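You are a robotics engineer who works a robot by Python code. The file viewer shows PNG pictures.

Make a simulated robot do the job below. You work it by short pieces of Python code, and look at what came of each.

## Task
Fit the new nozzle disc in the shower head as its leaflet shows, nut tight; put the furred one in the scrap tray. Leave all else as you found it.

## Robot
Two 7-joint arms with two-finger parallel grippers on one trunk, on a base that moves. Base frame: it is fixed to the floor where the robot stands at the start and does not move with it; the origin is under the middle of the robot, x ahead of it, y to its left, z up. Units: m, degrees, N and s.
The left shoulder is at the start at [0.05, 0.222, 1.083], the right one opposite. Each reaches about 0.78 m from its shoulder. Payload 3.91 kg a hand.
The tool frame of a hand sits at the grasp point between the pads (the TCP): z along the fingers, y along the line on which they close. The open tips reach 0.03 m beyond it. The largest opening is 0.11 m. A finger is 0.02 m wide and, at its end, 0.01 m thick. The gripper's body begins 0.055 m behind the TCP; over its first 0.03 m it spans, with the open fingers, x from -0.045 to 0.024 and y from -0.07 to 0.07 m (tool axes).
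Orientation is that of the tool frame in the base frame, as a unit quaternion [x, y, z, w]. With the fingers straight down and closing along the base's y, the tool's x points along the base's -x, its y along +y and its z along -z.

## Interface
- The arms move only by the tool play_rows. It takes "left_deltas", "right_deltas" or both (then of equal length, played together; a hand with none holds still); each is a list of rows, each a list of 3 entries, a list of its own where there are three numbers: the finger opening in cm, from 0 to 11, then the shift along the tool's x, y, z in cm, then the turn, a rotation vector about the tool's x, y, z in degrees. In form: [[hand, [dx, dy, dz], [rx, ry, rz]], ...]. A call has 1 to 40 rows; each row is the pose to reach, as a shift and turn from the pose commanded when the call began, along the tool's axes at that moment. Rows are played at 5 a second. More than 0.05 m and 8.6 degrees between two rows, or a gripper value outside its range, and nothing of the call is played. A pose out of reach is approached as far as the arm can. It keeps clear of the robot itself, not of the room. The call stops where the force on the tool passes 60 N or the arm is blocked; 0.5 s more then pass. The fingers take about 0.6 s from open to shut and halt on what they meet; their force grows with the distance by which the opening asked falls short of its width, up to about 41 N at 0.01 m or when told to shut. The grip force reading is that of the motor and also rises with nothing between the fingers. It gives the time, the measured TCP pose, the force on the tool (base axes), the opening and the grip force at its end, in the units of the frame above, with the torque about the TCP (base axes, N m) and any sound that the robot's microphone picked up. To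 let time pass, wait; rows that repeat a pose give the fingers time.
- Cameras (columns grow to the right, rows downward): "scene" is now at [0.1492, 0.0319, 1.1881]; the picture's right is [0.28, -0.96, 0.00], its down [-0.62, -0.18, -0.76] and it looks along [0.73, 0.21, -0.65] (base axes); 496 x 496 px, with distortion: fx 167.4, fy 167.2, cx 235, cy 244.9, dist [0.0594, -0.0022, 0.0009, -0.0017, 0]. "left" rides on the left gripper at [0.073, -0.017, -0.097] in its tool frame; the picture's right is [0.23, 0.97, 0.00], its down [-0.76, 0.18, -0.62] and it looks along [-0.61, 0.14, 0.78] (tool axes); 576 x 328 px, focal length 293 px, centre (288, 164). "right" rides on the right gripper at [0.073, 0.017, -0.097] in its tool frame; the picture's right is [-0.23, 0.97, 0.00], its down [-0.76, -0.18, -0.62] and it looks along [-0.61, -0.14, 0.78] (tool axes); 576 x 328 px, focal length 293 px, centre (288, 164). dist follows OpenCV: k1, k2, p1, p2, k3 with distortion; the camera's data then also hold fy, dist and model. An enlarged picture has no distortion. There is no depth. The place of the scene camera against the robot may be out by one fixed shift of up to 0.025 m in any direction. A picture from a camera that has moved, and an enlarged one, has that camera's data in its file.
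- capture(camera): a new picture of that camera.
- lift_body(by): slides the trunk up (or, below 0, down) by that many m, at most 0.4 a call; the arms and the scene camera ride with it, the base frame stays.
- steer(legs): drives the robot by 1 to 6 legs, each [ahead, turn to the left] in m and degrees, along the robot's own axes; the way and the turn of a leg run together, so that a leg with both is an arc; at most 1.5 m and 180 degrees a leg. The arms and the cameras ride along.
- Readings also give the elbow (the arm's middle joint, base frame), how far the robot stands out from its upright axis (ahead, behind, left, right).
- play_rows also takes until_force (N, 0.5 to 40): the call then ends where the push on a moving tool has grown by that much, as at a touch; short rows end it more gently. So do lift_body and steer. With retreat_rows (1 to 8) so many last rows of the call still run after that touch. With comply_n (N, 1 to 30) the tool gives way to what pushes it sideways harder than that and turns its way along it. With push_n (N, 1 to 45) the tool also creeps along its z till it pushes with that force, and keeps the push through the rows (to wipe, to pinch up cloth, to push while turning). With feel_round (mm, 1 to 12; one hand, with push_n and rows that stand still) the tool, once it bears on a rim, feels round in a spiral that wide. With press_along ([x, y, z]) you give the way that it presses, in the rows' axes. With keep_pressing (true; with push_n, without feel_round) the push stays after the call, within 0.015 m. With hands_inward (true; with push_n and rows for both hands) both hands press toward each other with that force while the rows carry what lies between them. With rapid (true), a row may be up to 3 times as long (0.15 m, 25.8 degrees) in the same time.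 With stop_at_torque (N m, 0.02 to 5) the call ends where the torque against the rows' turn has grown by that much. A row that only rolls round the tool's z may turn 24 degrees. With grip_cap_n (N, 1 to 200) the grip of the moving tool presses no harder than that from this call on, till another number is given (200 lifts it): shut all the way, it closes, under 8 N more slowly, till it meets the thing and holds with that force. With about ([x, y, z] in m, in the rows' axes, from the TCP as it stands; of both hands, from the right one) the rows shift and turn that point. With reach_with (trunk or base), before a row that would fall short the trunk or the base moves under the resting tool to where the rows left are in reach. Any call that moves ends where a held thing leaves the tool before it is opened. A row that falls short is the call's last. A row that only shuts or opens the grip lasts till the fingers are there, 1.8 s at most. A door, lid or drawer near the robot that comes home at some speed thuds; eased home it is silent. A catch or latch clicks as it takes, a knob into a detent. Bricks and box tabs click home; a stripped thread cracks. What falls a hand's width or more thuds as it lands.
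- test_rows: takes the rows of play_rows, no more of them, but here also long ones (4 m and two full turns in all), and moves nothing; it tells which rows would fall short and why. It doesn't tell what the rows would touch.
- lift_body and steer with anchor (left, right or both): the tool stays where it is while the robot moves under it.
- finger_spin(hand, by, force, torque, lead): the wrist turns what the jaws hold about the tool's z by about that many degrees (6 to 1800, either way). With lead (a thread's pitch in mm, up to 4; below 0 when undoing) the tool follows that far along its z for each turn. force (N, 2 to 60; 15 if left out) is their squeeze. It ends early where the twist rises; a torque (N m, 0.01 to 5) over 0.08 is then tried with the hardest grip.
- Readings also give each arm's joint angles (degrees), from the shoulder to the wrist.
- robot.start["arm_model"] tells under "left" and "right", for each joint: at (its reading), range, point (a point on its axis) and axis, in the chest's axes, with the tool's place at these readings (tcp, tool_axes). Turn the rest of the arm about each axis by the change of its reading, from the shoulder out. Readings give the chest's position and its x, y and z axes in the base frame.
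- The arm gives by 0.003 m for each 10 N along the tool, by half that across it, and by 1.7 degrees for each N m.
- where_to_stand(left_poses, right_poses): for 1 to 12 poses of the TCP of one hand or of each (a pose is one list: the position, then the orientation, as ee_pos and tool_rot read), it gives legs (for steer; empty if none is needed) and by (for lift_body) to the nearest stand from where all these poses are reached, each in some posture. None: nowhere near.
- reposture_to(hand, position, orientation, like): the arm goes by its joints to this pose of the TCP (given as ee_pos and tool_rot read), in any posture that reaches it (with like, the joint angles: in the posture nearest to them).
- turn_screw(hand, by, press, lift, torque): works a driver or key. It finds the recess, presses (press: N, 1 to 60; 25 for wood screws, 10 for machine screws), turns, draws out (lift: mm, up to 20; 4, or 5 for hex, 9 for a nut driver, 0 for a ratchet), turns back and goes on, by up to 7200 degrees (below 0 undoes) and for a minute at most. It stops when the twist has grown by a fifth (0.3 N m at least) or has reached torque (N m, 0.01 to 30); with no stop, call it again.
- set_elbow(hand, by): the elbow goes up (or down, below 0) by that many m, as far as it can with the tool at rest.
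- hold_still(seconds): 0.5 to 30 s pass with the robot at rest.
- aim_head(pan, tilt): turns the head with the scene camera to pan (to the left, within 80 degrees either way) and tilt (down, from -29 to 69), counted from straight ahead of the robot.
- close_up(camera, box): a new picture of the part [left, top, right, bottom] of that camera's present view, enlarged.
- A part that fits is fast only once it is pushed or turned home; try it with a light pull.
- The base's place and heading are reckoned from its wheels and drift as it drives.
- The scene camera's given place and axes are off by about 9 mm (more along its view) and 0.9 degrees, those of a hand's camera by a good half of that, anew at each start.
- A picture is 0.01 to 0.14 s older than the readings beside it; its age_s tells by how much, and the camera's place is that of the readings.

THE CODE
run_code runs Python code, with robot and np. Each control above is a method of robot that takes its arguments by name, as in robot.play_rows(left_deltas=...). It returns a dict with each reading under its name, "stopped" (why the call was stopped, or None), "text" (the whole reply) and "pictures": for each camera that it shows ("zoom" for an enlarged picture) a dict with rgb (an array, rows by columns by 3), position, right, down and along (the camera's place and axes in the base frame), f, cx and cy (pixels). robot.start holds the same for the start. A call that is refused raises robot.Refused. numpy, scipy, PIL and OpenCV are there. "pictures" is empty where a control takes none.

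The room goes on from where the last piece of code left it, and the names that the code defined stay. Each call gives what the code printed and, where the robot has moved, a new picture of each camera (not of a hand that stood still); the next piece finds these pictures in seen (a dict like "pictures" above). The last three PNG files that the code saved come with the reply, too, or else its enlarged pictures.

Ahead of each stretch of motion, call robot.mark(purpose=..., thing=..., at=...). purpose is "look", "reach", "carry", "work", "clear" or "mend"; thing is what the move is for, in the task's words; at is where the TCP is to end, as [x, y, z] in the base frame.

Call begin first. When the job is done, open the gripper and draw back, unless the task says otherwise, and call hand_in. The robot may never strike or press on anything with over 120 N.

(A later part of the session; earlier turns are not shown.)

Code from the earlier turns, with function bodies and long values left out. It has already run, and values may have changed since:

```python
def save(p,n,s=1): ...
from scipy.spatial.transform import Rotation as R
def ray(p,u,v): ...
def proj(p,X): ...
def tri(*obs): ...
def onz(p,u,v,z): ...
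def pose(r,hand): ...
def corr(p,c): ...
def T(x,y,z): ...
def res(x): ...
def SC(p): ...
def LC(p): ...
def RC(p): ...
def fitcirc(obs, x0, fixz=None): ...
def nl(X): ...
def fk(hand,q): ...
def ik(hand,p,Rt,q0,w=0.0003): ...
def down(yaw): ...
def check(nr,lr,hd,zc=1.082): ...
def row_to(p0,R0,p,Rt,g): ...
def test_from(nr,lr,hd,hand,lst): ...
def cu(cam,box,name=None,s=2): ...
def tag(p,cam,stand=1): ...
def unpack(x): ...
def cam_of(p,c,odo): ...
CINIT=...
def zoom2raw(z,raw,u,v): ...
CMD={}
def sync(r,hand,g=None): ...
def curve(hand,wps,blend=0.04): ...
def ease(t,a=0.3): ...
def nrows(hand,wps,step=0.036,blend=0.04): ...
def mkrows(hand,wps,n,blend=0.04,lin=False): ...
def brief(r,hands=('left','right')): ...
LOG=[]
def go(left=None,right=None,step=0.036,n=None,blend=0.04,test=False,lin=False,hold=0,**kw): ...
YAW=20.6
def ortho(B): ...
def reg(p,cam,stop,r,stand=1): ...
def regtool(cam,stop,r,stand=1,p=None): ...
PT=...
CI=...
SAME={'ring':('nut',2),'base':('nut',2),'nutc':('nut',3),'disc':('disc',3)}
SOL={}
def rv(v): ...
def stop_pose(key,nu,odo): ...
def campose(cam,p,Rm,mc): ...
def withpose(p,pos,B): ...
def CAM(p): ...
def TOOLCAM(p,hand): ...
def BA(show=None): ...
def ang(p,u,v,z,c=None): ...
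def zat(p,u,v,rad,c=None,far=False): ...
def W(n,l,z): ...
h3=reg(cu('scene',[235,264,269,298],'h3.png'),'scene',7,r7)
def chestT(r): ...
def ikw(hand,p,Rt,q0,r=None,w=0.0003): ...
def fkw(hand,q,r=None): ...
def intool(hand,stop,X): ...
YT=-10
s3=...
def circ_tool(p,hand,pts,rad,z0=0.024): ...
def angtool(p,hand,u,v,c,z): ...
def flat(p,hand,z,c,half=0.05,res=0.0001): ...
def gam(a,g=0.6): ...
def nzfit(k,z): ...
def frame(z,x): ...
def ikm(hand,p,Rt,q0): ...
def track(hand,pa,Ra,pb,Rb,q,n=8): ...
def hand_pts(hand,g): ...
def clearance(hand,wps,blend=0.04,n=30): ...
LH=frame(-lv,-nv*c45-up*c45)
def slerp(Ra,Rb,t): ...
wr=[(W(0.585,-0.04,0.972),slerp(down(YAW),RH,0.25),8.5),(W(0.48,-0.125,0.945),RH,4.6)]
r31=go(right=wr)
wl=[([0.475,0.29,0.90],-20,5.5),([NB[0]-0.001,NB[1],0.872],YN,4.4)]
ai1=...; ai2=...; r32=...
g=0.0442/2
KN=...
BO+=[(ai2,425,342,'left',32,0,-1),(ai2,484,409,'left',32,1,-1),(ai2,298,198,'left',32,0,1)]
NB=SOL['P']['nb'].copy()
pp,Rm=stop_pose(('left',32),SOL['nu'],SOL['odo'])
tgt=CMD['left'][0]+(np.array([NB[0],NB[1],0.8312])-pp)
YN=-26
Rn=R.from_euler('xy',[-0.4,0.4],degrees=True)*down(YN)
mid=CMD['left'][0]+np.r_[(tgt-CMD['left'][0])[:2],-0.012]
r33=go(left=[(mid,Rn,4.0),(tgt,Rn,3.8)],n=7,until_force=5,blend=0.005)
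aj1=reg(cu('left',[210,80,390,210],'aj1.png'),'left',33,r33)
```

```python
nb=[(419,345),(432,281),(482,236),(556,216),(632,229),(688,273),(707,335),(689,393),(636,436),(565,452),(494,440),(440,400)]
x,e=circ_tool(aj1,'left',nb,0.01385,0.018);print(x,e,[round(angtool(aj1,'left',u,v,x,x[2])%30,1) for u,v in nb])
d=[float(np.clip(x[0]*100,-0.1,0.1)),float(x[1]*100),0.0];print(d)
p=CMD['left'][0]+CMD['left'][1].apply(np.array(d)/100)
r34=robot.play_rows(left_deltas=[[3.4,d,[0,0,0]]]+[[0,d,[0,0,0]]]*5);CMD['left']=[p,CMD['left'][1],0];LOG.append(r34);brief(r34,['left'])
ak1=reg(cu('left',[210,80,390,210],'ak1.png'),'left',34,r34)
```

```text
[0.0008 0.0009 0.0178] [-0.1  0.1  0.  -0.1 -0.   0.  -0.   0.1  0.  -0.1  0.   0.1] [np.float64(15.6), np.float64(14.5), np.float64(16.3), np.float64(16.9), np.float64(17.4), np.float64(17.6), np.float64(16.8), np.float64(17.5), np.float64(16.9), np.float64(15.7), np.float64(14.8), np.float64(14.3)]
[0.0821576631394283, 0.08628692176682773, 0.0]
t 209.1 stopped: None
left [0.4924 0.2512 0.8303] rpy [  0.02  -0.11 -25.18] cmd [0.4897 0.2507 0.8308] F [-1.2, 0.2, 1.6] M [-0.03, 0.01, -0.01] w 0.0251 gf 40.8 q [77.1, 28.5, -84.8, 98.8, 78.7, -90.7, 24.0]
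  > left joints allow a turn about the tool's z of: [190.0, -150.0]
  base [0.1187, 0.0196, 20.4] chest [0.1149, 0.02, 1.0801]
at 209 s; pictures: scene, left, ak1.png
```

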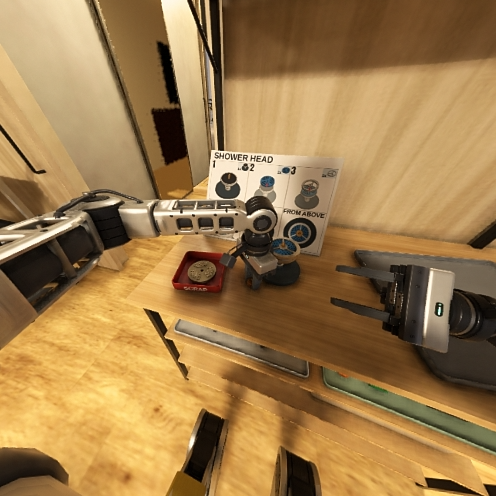

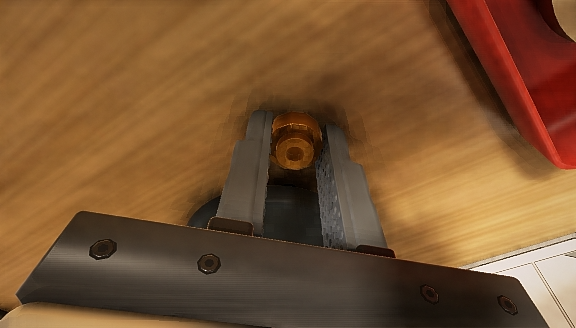

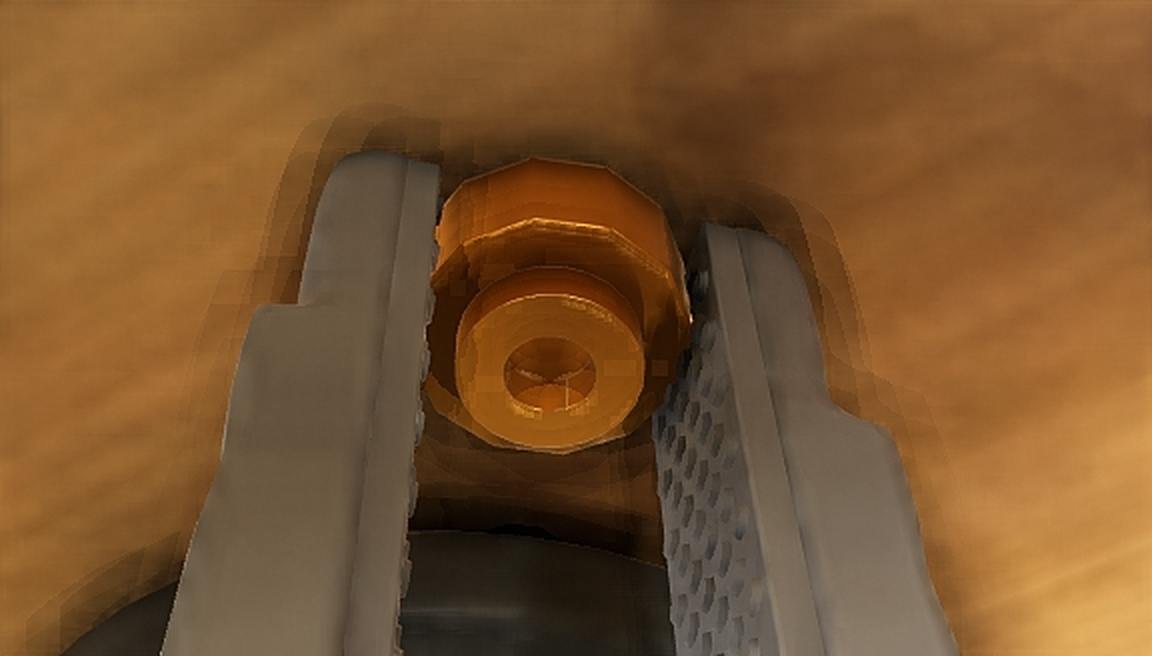

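```python
R0_=CMD['left'][1];HP=W(0.48,0.0,0.945)
wl=[(p+[-0.006,0.002,0.03],R0_,0),(W(0.505,0.045,0.905),slerp(R0_,LH,0.4),0),(W(0.48,0.03,0.945),LH,0)]
print(clearance('left',wl,0.02))
if 'every row' in go(left=wl,test=True,step=0.03,blend=0.02):
    robot.mark(purpose='mend',thing='nut',at=list(map(float,wl[-1][0])))
    r35=go(left=wl,step=0.03,blend=0.02)
    al1=reg(cu('left',[200,0,400,210],'al1.png'),'left',35,r35);al2=reg(cu('right',[220,0,380,150],'al2.png'),'right',35,r35);al3=reg(cu('scene',[240,245,360,330],'al3.png'),'scene',35,r35)
```

```text
{'ring': np.float64(0.0146), 'stud': np.float64(0.0538), 'base': np.float64(0.028), 'scrap': np.float64(0.0429), 'table': np.float64(0.0151), 'leaflet': np.float64(0.1229)}
22 every row is in reach
t 213.9 stopped: None
left [0.4423 0.1975 0.9441] rpy [-89.94 -45.31  21.44] cmd [0.4381 0.1985 0.945 ] F [0.1, 0.0, -0.6] M [0.07, 0.02, -0.04] w 0.0251 gf 41.3 q [28.6, 50.2, -42.7, 116.6, 135.9, -42.0, -31.6]
  > left joints allow a turn about the tool's z of: [160.0, -220.0]
  base [0.1187, 0.0196, 20.4] chest [0.115, 0.02, 1.0798]
at 214 s; pictures: scene, left, al1.png, al2.png, al3.png
```

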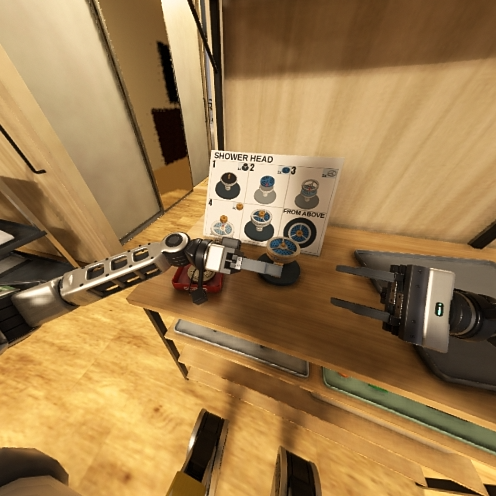

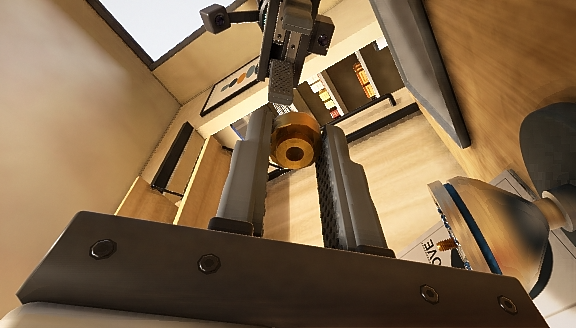

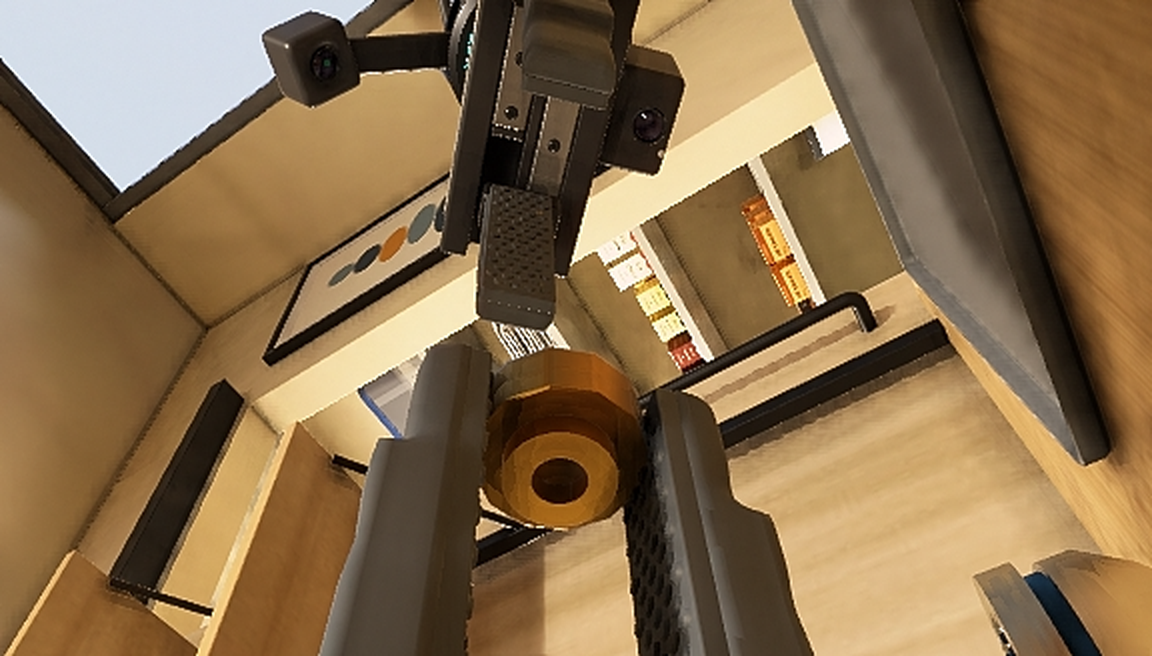

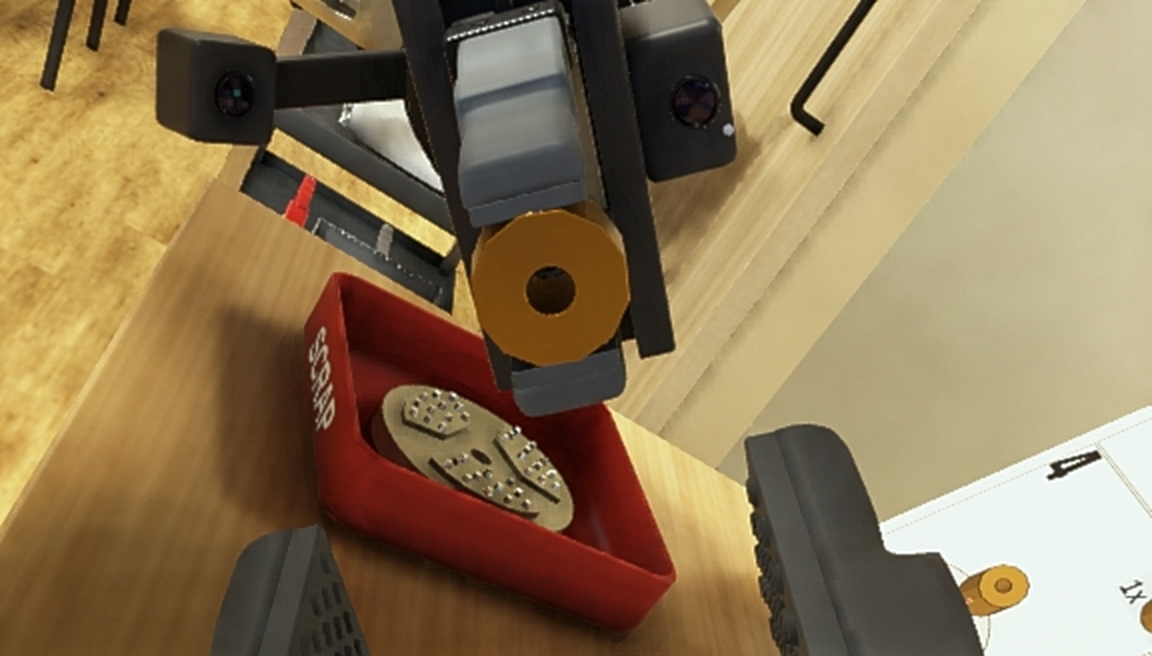

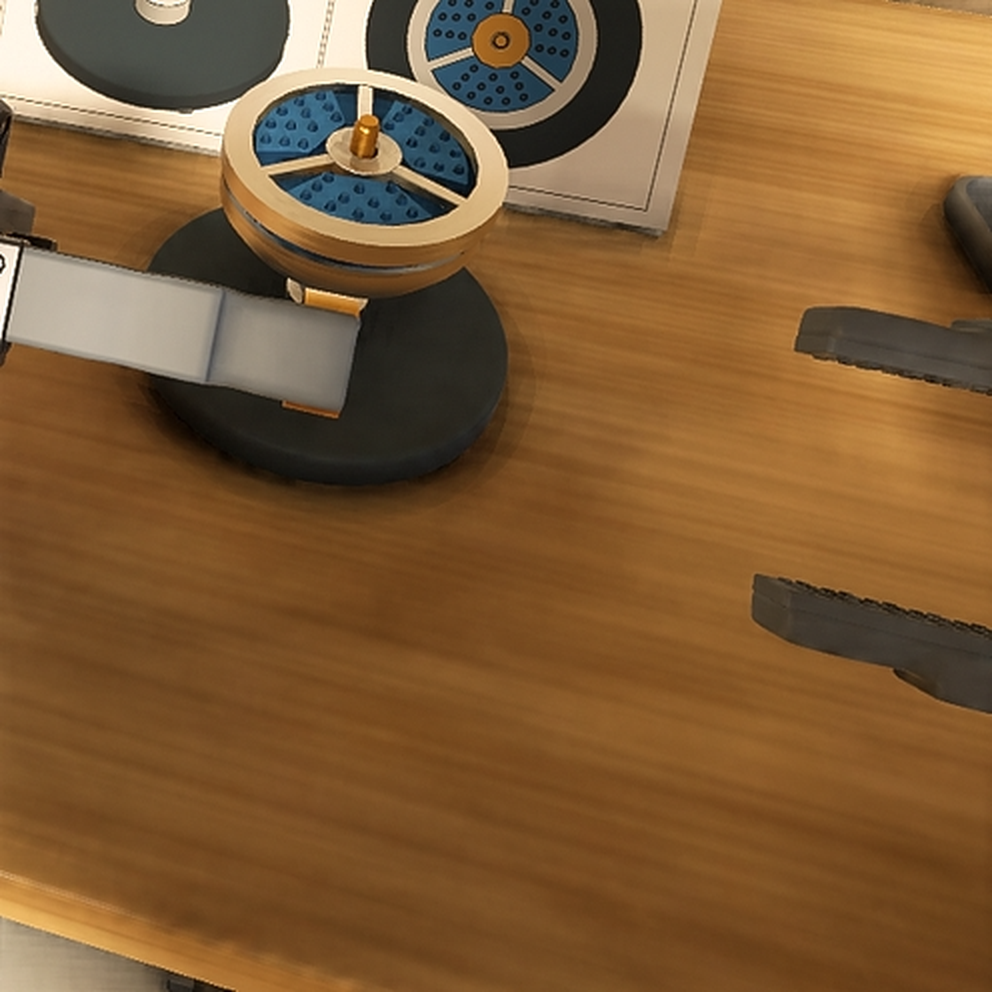

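```python
pL_,RL_=pose(r35,'left');pR_,RR_=pose(r35,'right')
pLs,RLs=stop_pose(('left',35),SOL['nu'],SOL['odo']);pRs,RRs=stop_pose(('right',35),SOL['nu'],SOL['odo'])
face=pLs+RLs@[0.0003,0,0.030]
print('by kinematics, in right tool',RRs.T@(face-pRs))
nf=[(472,285),(481,245),(509,217),(548,209),(588,218),(617,243),(630,283),(621,324),(592,354),(553,365),(512,354),(482,324)]
print('by camera',circ_tool(al2,'right',nf,0.01385,0.125),onz(TOOLCAM(al2,'right'),550/2,290/2,(RRs.T@(face-pRs))[2]))
Rt=frame(-RLs[:,2],RLs[:,1]*np.sign(RLs[:,1]@RRs[:,0]))
dR=Rt*R.from_matrix(RRs).inv();print('turn',np.degrees(dR.as_rotvec()))
def rtarget(zf): return CMD['right'][0]+(face-Rt.apply([0,0,zf])-pRs)
Rc=dR*CMD['right'][1]
go(right=[(rtarget(0.045),Rc,4.4),(rtarget(0.017),Rc,4.4)],test=True)
```

```text
by kinematics, in right tool [-0.0039  0.0011  0.1237]
by camera (array([-0.0031,  0.0012,  0.1226]), array([-0.1,  0.4,  0.4, -0.2, -0.3, -0.1, -0. ,  0.2,  0.2,  0. , -0.2,
       -0.2])) [-0.0036  0.001   0.1237]
turn [ 0.3249 -0.5195  1.143 ]
5 every row is in reach
at 214 s; pictures: scene
```

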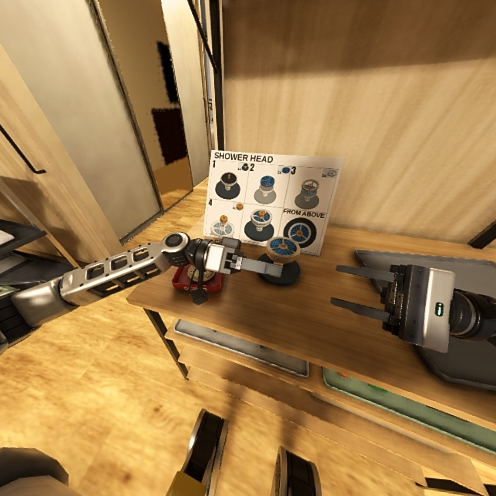

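```python
t1_,t2_=rtarget(0.040),rtarget(0.017)
robot.mark(purpose='mend',thing='nut',at=list(map(float,t2_)))
r=go(right=[(t1_,Rc,4.4)],n=6)
if not r['stopped']:
    r36=go(right=[(t2_,Rc,4.0)],n=4,until_force=5)
    am1=reg(cu('left',[200,70,400,210],'am1.png'),'left',36,r36);am2=reg(cu('right',[200,70,380,200],'am2.png'),'right',36,r36);am3=reg(cu('scene',[250,245,300,295],'am3.png'),'scene',36,r36)
```

```text
t 215.7 stopped: None
right [0.4669 0.1322 0.943 ] rpy [90.39 44.44 21.65] cmd [0.4681 0.1336 0.9427] F [-0.3, -1.2, -0.5] M [0.03, -0.02, -0.02] w 0.0444 gf 0.1 q [34.8, 46.2, -50.1, 115.0, -45.1, 39.0, -121.2]
  > right joints allow a turn about the tool's z of: [360.0, -70.0]
  base [0.1187, 0.0196, 20.4] chest [0.115, 0.0201, 1.0794]
t 217.2 stopped: None
right [0.4587 0.1567 0.9422] rpy [90.42 44.62 21.85] cmd [0.4597 0.155  0.9427] F [-0.2, -0.7, -0.3] M [-0.03, -0.02, 0.01] w 0.0402 gf 0.0 q [37.2, 42.6, -53.4, 114.3, -48.7, 36.0, -118.4]
  > right joints allow a turn about the tool's z of: [360.0, -70.0]
  base [0.1187, 0.0196, 20.4] chest [0.115, 0.0201, 1.0794]
at 217 s; pictures: scene, right, am1.png, am2.png, am3.png
```

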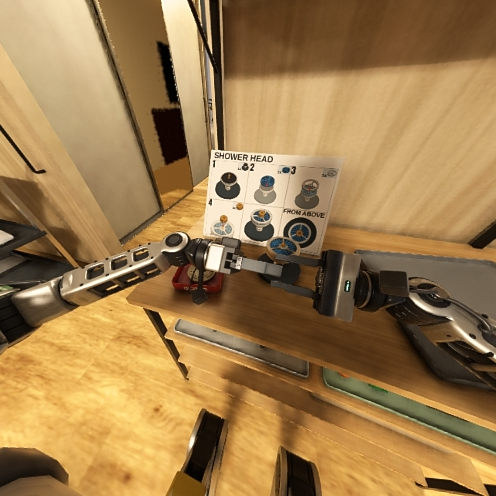

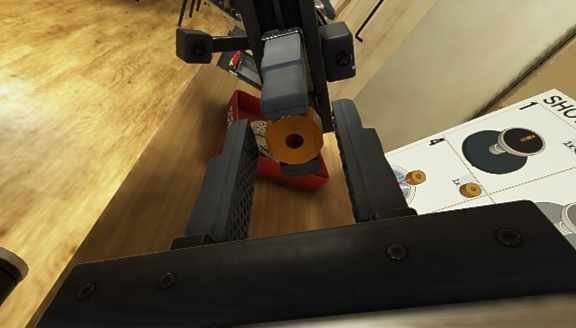

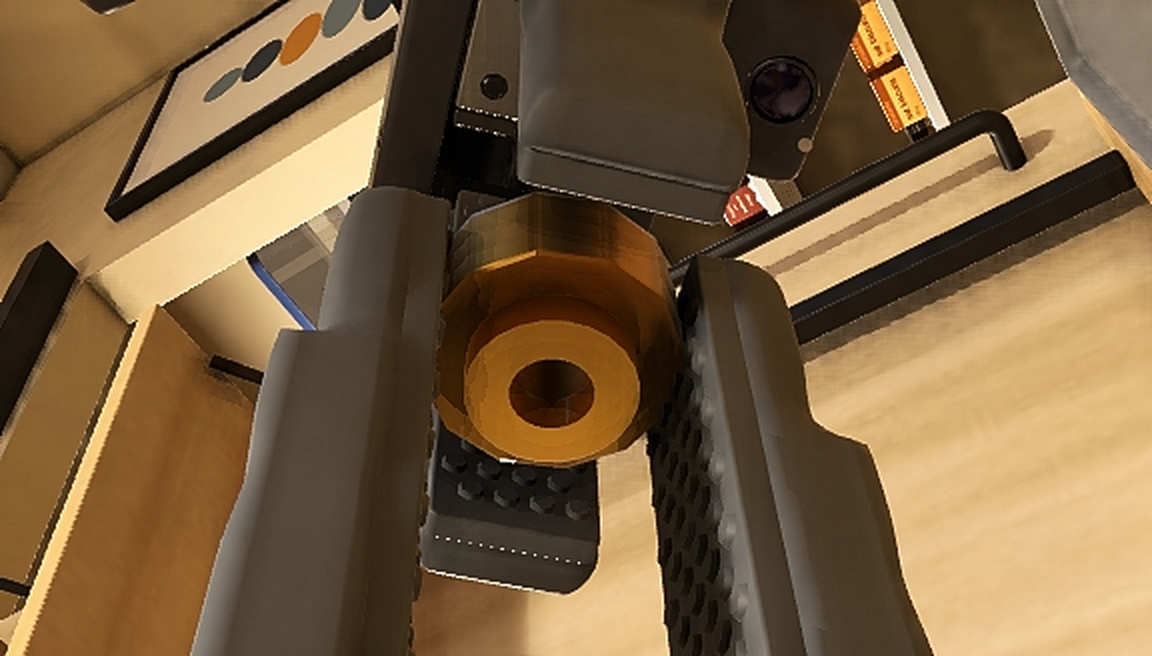

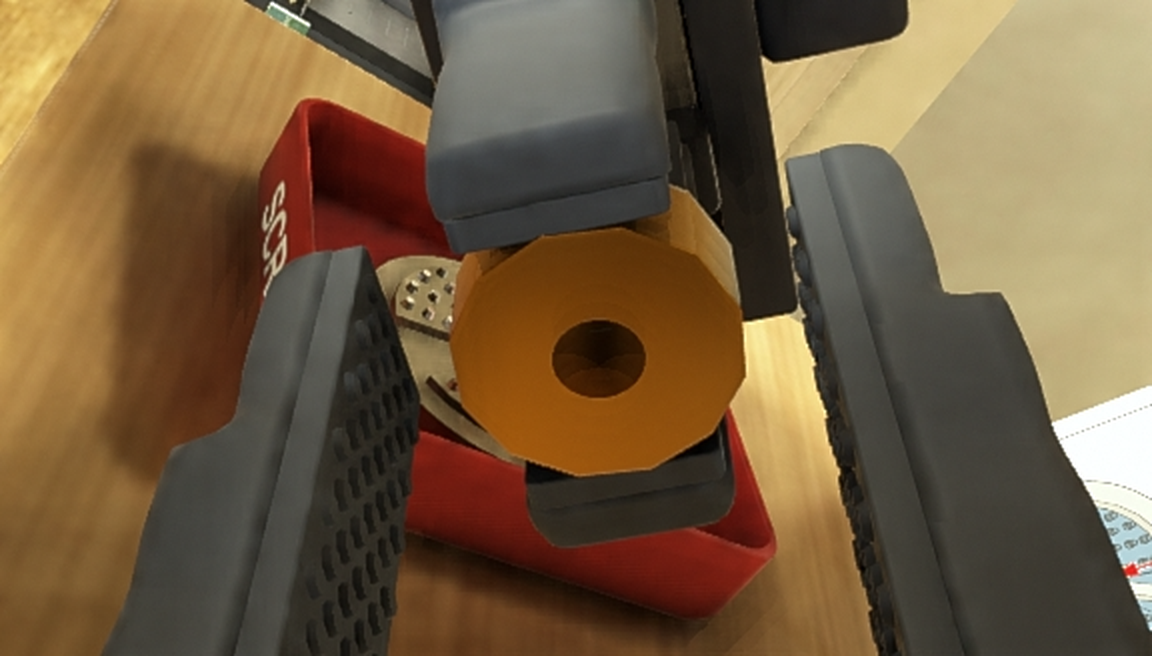

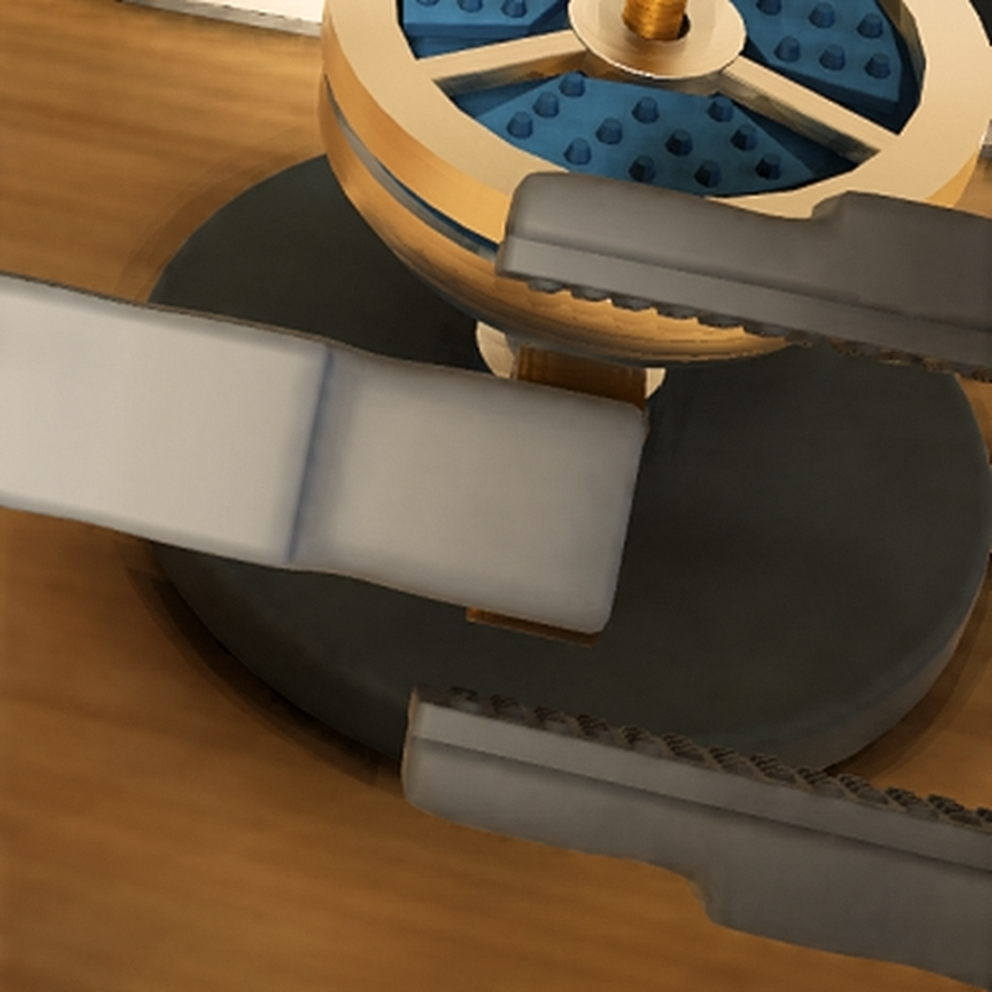

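```python
nf=[(451,348),(540,238),(620,228),(693,255),(738,306),(745,375),(714,434),(652,470),(580,477),(510,455),(463,407)]
x,e=circ_tool(am2,'right',nf,0.01385,0.017);print(x,e,[round(float(angtool(am2,'right',u,v,x,x[2])%30),1) for u,v in nf])
print('hole',[onz(TOOLCAM(am2,'right'),599/2,359/2,z) for z in(0.014,0.015,0.016,0.017)])
pLs,RLs=stop_pose(('left',36),SOL['nu'],SOL['odo']);pRs,RRs=stop_pose(('right',36),SOL['nu'],SOL['odo'])
print('kin',RRs.T@(pLs+RLs@[0.0003,0,0.030]-pRs), np.degrees(R.from_matrix(RRs.T@frame(-RLs[:,2],RLs[:,1]*np.sign(RLs[:,1]@RRs[:,0])).as_matrix()).as_rotvec()))
# right fingertip corners seen by the left camera, in the left tool frame
for (u,v),xx in [((520,180),0.0201),((722,225),0.0201)]:
    o,dv=ray(TOOLCAM(am1,'left'),u/2,v/2);print(o+dv*(xx-o[0])/dv[0])
```

```text
[0.0015 0.0008 0.0146] [-0.2  0.1  0.1 -0.  -0.1 -0.2  0.1  0.1 -0.   0.1 -0. ] [11.2, 9.6, 10.6, 11.5, 13.0, 10.7, 10.1, 9.9, 10.3, 9.6, 9.6]
hole [array([0.0021, 0.0009, 0.014 ]), array([0.0014, 0.0008, 0.015 ]), array([0.0007, 0.0006, 0.016 ]), array([0.0001, 0.0005, 0.017 ])]
kin [0.0013 0.0007 0.0161] [ 0.1464 -0.2055  0.0942]
[ 0.0201 -0.0083  0.0179]
[0.0201 0.0115 0.0178]
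at 217 s; pictures: none, as the robot has not moved
```

```python
d=[0.14,0.07,-0.25]
p=CMD['right'][0]+CMD['right'][1].apply(np.array(d)/100)
r37=robot.play_rows(right_deltas=[[3.7,d,[0,0,0]],[3.3,d,[0,0,0]]]+[[0,d,[0,0,0]]]*4);CMD['right']=[p,CMD['right'][1],0];LOG.append(r37);brief(r37)
an2_=reg(cu('right',[200,70,380,200],'an2.png'),'right',37,r37);an3=reg(cu('scene',[250,245,300,295],'an3.png'),'scene',37,r37)
```

```text
t 219.2 stopped: None
left [0.4424 0.1976 0.944 ] rpy [-89.94 -45.31  21.44] cmd [0.4381 0.1985 0.945 ] F [1.5, 0.6, -0.1] M [0.01, 0.01, 0.01] w 0.0251 gf 40.7 q [28.7, 50.2, -42.7, 116.6, 135.9, -42.0, -31.5]
right [0.459  0.1529 0.9437] rpy [90.25 44.53 21.67] cmd [0.4601 0.1525 0.9442] F [-0.5, -0.1, -0.4] M [-0.04, -0.02, 0.03] w 0.0253 gf 40.9 q [37.3, 43.0, -53.2, 114.7, -48.5, 36.1, -118.2]
  > right joints allow a turn about the tool's z of: [360.0, -70.0]
  base [0.1187, 0.0196, 20.4] chest [0.115, 0.0201, 1.0794]
at 219 s; pictures: scene, right, an2.png, an3.png
```

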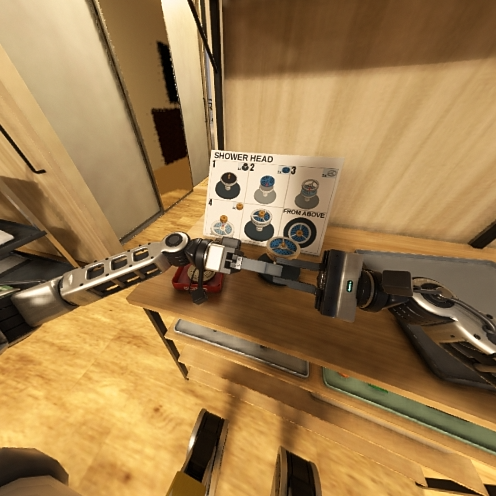

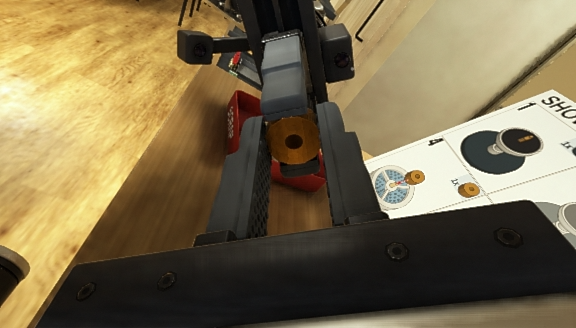

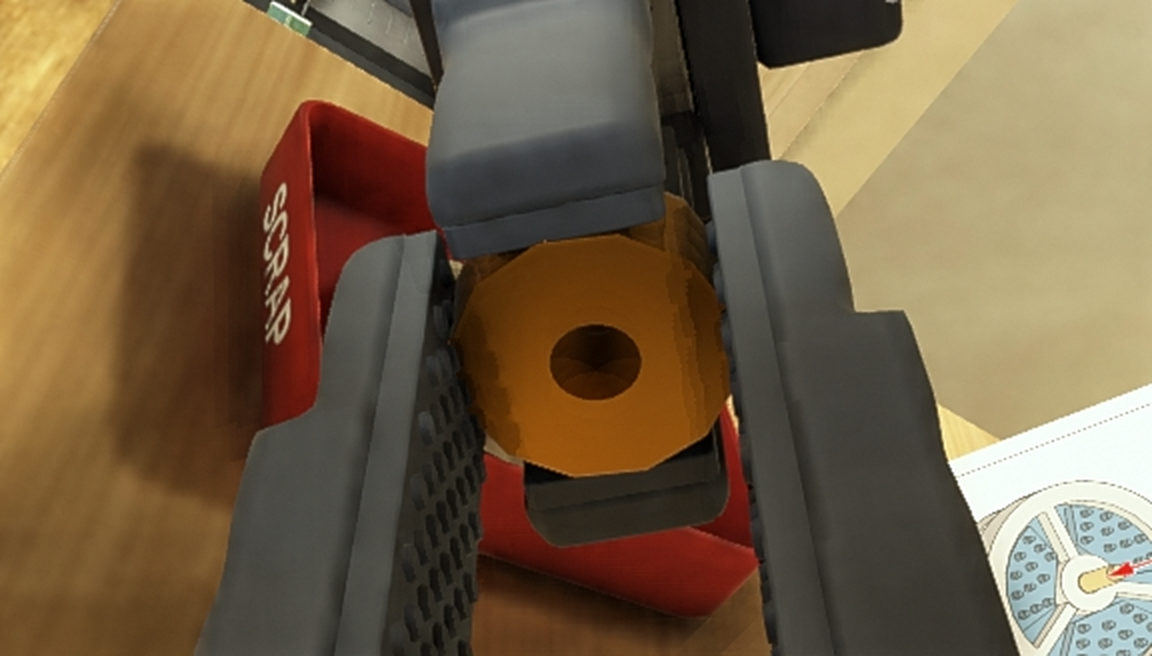

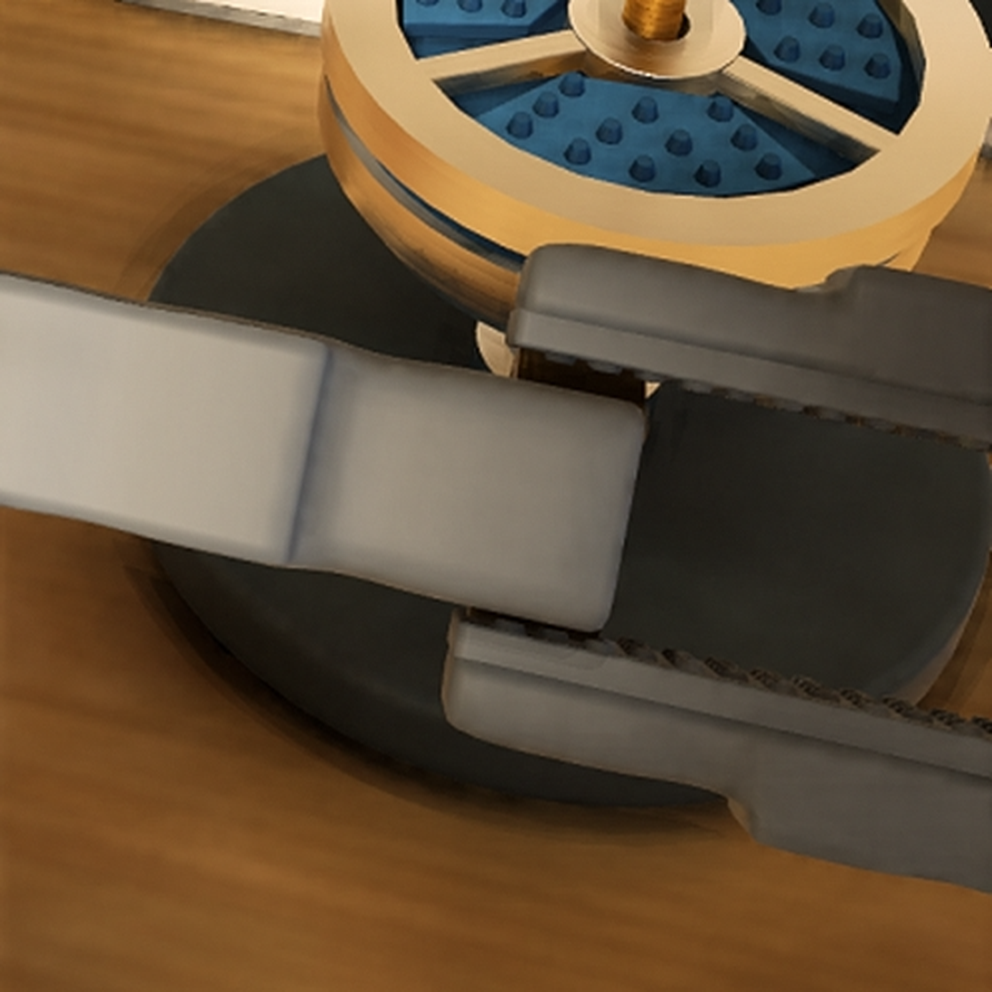

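```python
c0,R0_=CMD['left'][0].copy(),CMD['left'][1]
robot.mark(purpose='clear',thing='nut',at=list(map(float,c0+R0_.apply([0,0,-0.14]))))
zs=[0,0,0,0.6,2.2,4.8,8,11,13.2,14];gs=[3.2,4.2,4.6,4.6,5,6,7,8,9,10]
rows=[[g_,[0,0,-z],[0,0,0]] for g_,z in zip(gs,zs)]
t=robot.test_rows(left_deltas=rows)['text'];print(t)
if 'every row' in t:
    r38=robot.play_rows(left_deltas=rows);CMD['left']=[c0+R0_.apply([0,0,-0.14]),R0_,10];LOG.append(r38);brief(r38)
    ao2=reg(cu('right',[200,70,380,200],'ao2.png'),'right',38,r38);ao3=reg(cu('scene',[250,245,300,295],'ao3.png'),'scene',38,r38)
```

```text
every row is in reach
t 222.1 stopped: None
left [0.3906 0.3297 0.944 ] rpy [-90.09 -45.48  21.52] cmd [0.3883 0.3294 0.945 ] F [0.4, -0.3, -0.6] M [-0.02, 0.02, -0.01] w 0.1001 gf 0.1 q [6.9, 58.3, -11.9, 108.2, 146.4, -67.5, -38.8]
right [0.4591 0.153  0.9437] rpy [90.34 44.63 21.64] cmd [0.4601 0.1525 0.9442] F [-0.7, 0.0, -0.2] M [-0.03, 0.01, 0.02] w 0.0252 gf 41.1 q [37.1, 43.0, -53.1, 114.6, -48.5, 36.1, -118.4]
  > left joints allow a turn about the tool's z of: [160.0, -220.0]
  base [0.1187, 0.0196, 20.4] chest [0.1168, 0.0221, 1.0789]
at 222 s; pictures: scene, left, ao2.png, ao3.png
```

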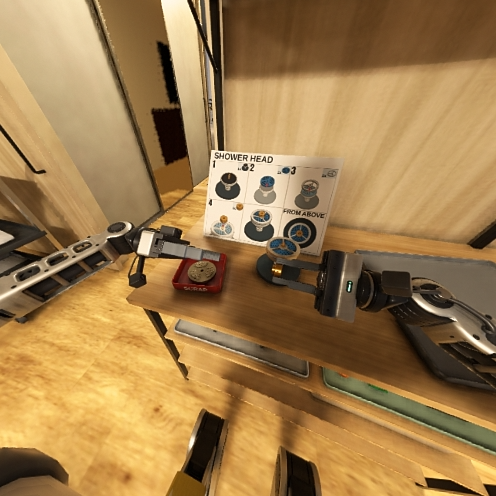

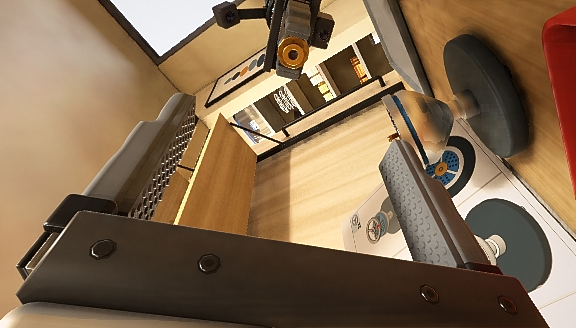

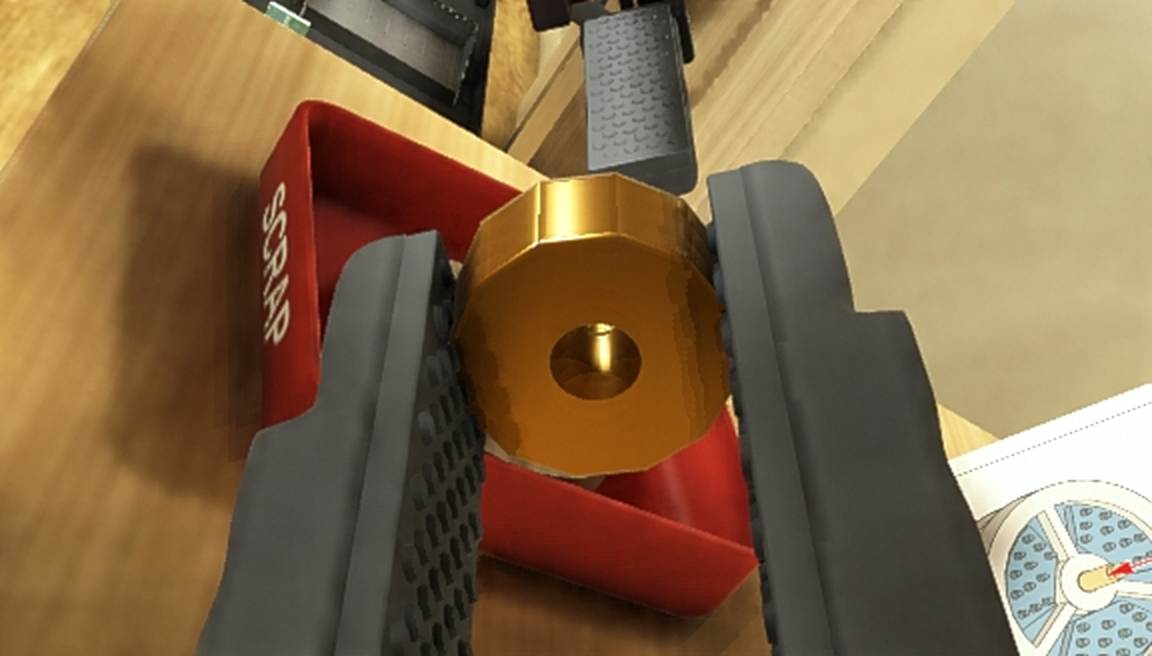

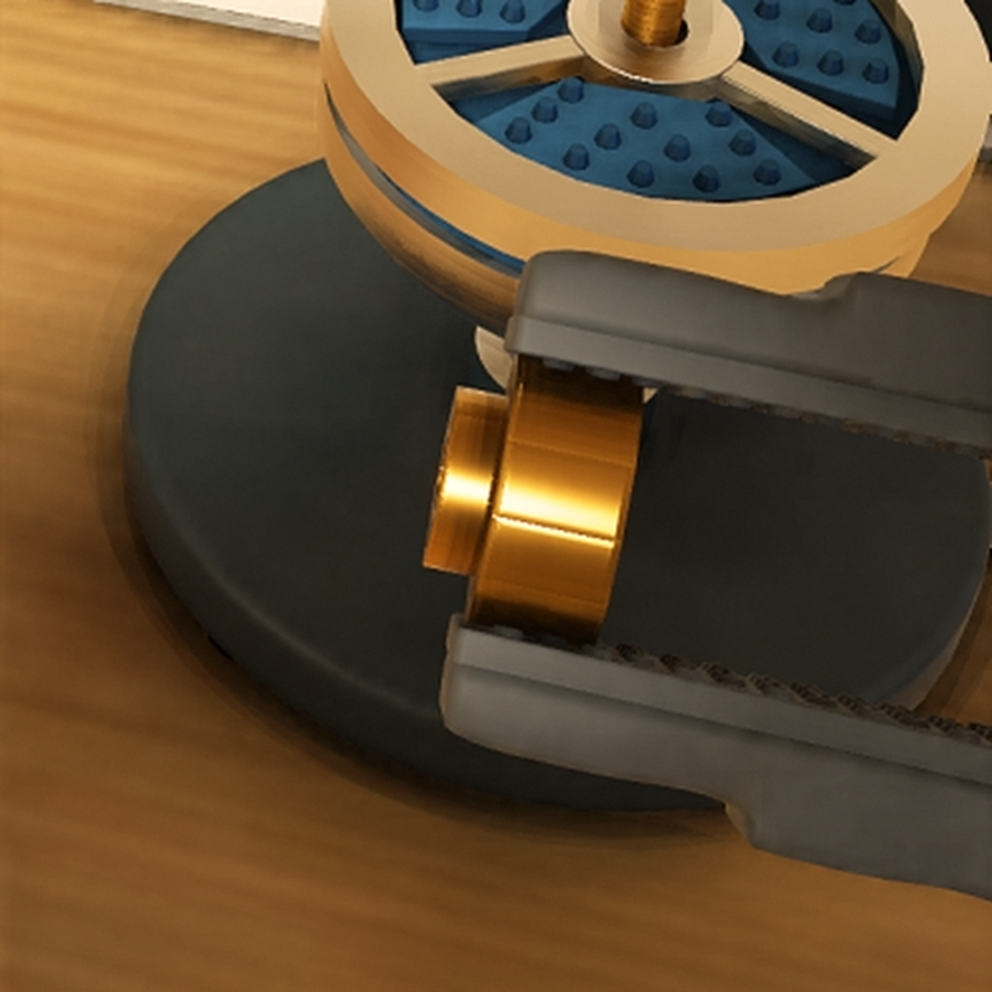

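```python
ST=SOL['P']['stud'].copy();R0_=CMD['right'][1]
tp=np.array([ST[0],ST[1],0.9465])
wr=[(W(0.56,-0.015,0.962),slerp(R0_,down(YAW),0.7),0),(tp+[-0.004,-0.002,0.012],down(YAW),0),(tp,down(YAW),0)]
print(clearance('right',wr,0.02))
if 'every row' in go(right=wr,test=True,step=0.03,blend=0.02):
    robot.mark(purpose='carry',thing='nut',at=[float(ST[0]),float(ST[1]),0.935])
    r39=go(right=wr,step=0.03,blend=0.02)
    ap1=reg(cu('right',[200,50,380,200],'ap1.png'),'right',39,r39);ap2=reg(cu('scene',[260,218,310,268],'ap2.png'),'scene',39,r39);ap3=reg(cu('left',[330,60,490,200],'ap3.png'),'left',39,r39)
```

```text
{'ring': np.float64(0.0225), 'stud': np.float64(0.0105), 'base': np.float64(0.103), 'scrap': np.float64(0.1522), 'table': np.float64(0.066), 'leaflet': np.float64(0.1234)}
24 every row is in reach
t 227.2 stopped: None
right [0.5858 0.2203 0.9484] rpy [ 0.17  0.32 20.39] cmd [0.5854 0.2187 0.9465] F [-0.8, 0.1, -1.0] M [0.0, -0.01, -0.02] w 0.0252 gf 40.8 q [95.7, 2.7, -87.2, 61.8, -86.1, 95.4, -120.2]
  > right joints allow a turn about the tool's z of: [290.0, -50.0]
  base [0.1187, 0.0196, 20.4] chest [0.1168, 0.0221, 1.0789]
at 227 s; pictures: scene, right, ap1.png, ap2.png, ap3.png
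```

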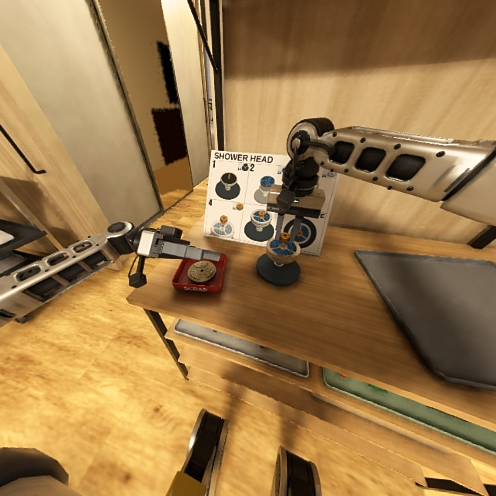

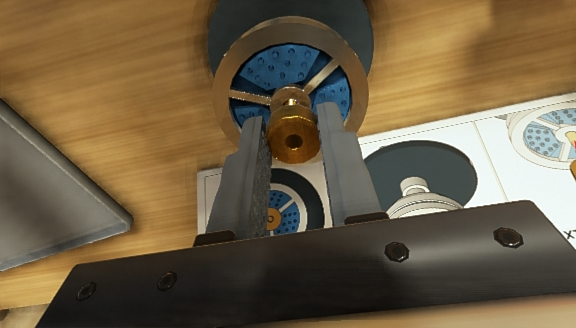

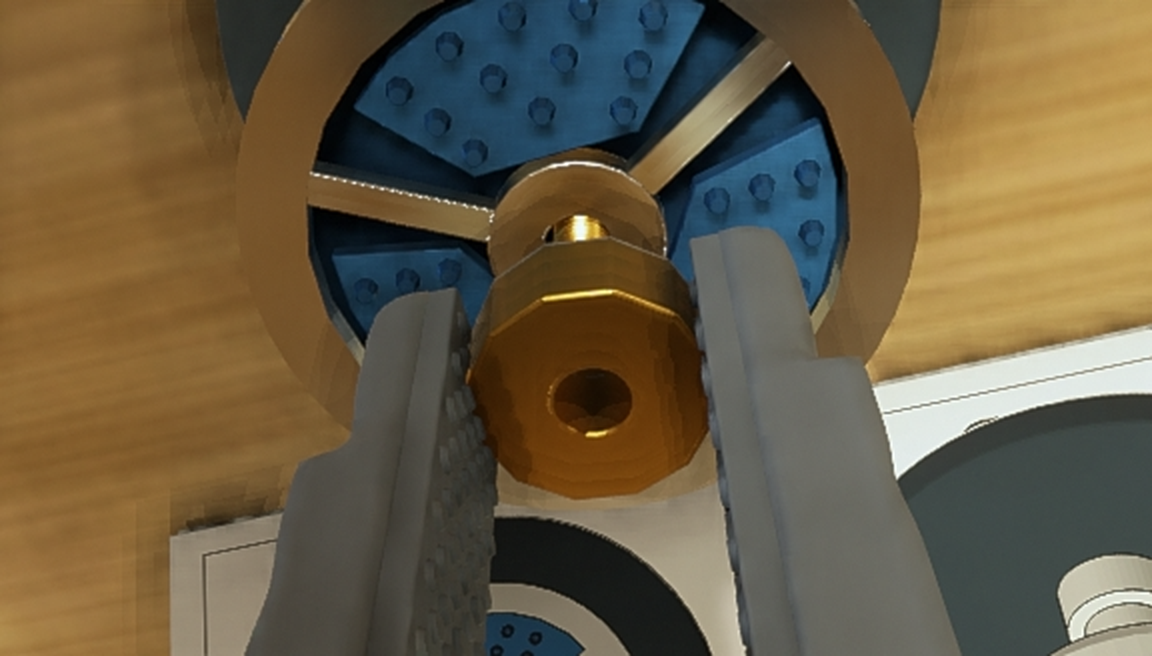

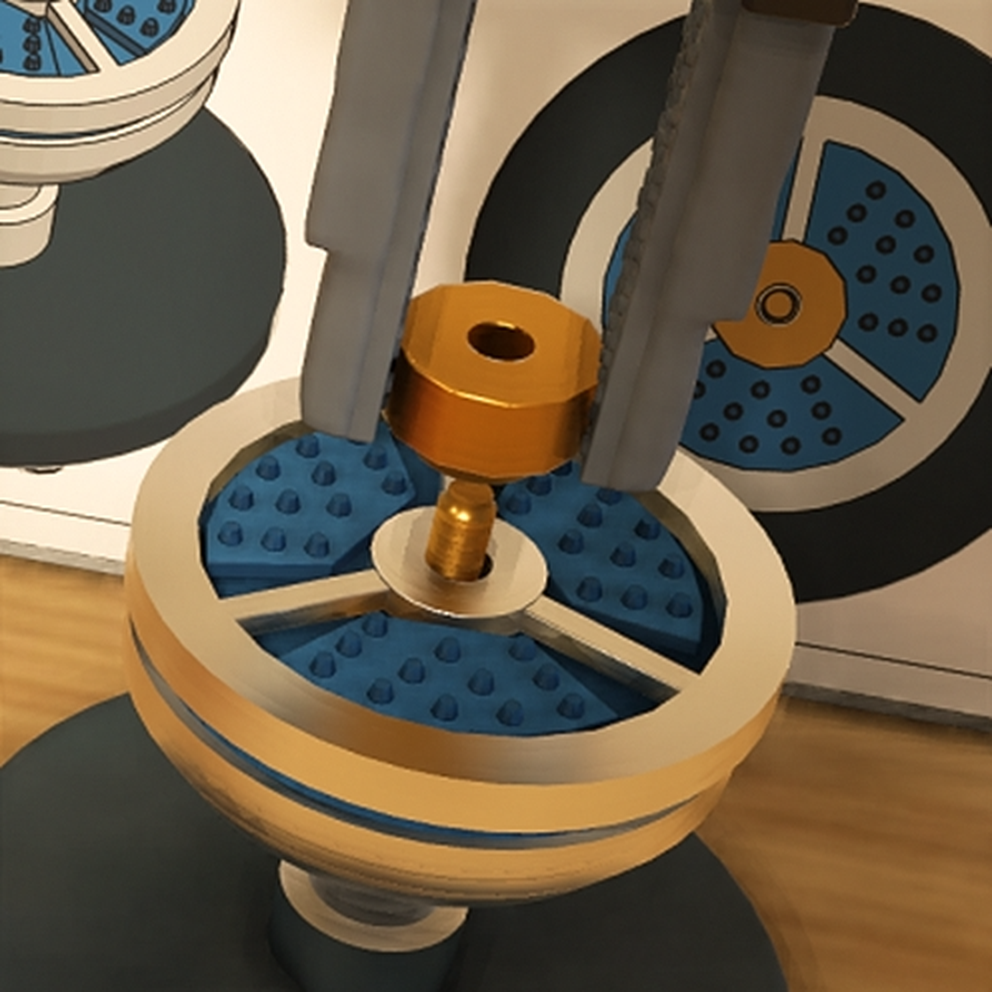

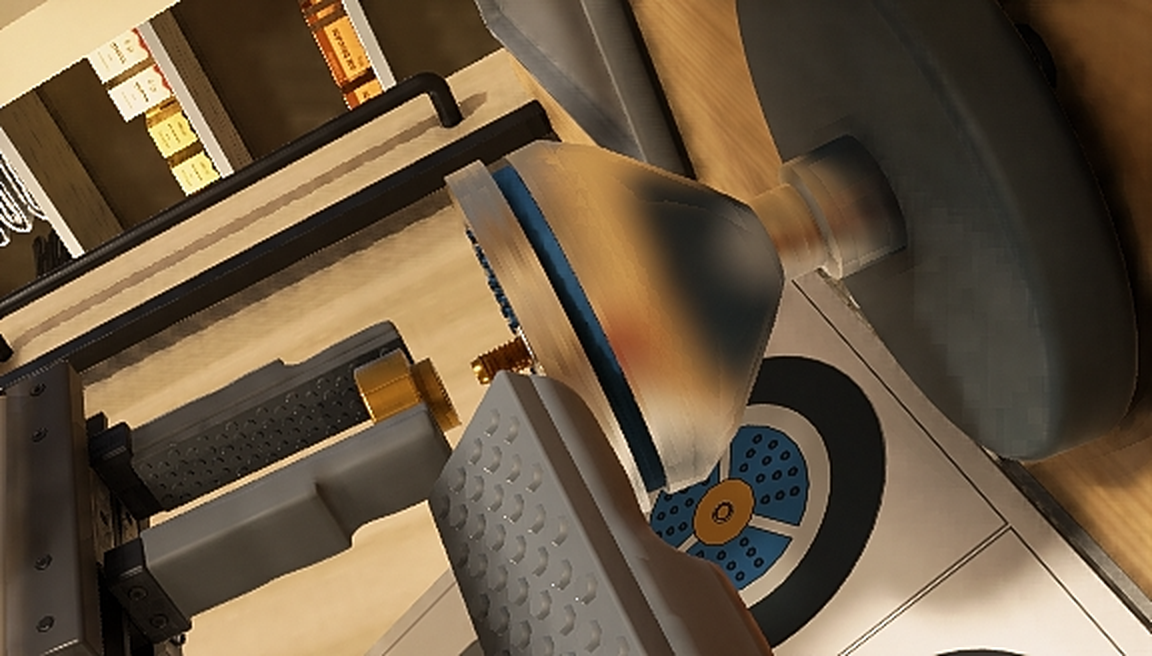

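```python
o,dv=ray(ap3,460/2,380/2);c=proj(robot.capture(camera='left')['pictures']['left'],o+dv)[0];print(c)
ap4=reg(cu('left',[c[0]-32,c[1]-18,c[0]+32,c[1]+18],'ap4.png'),'left',39,r39)
ap5=reg(cu('scene',[272,230,298,256],'ap5.png'),'scene',39,r39)
```

```text
[385.2708 141.0594]
at 227 s; pictures: ap4.png, ap5.png
```

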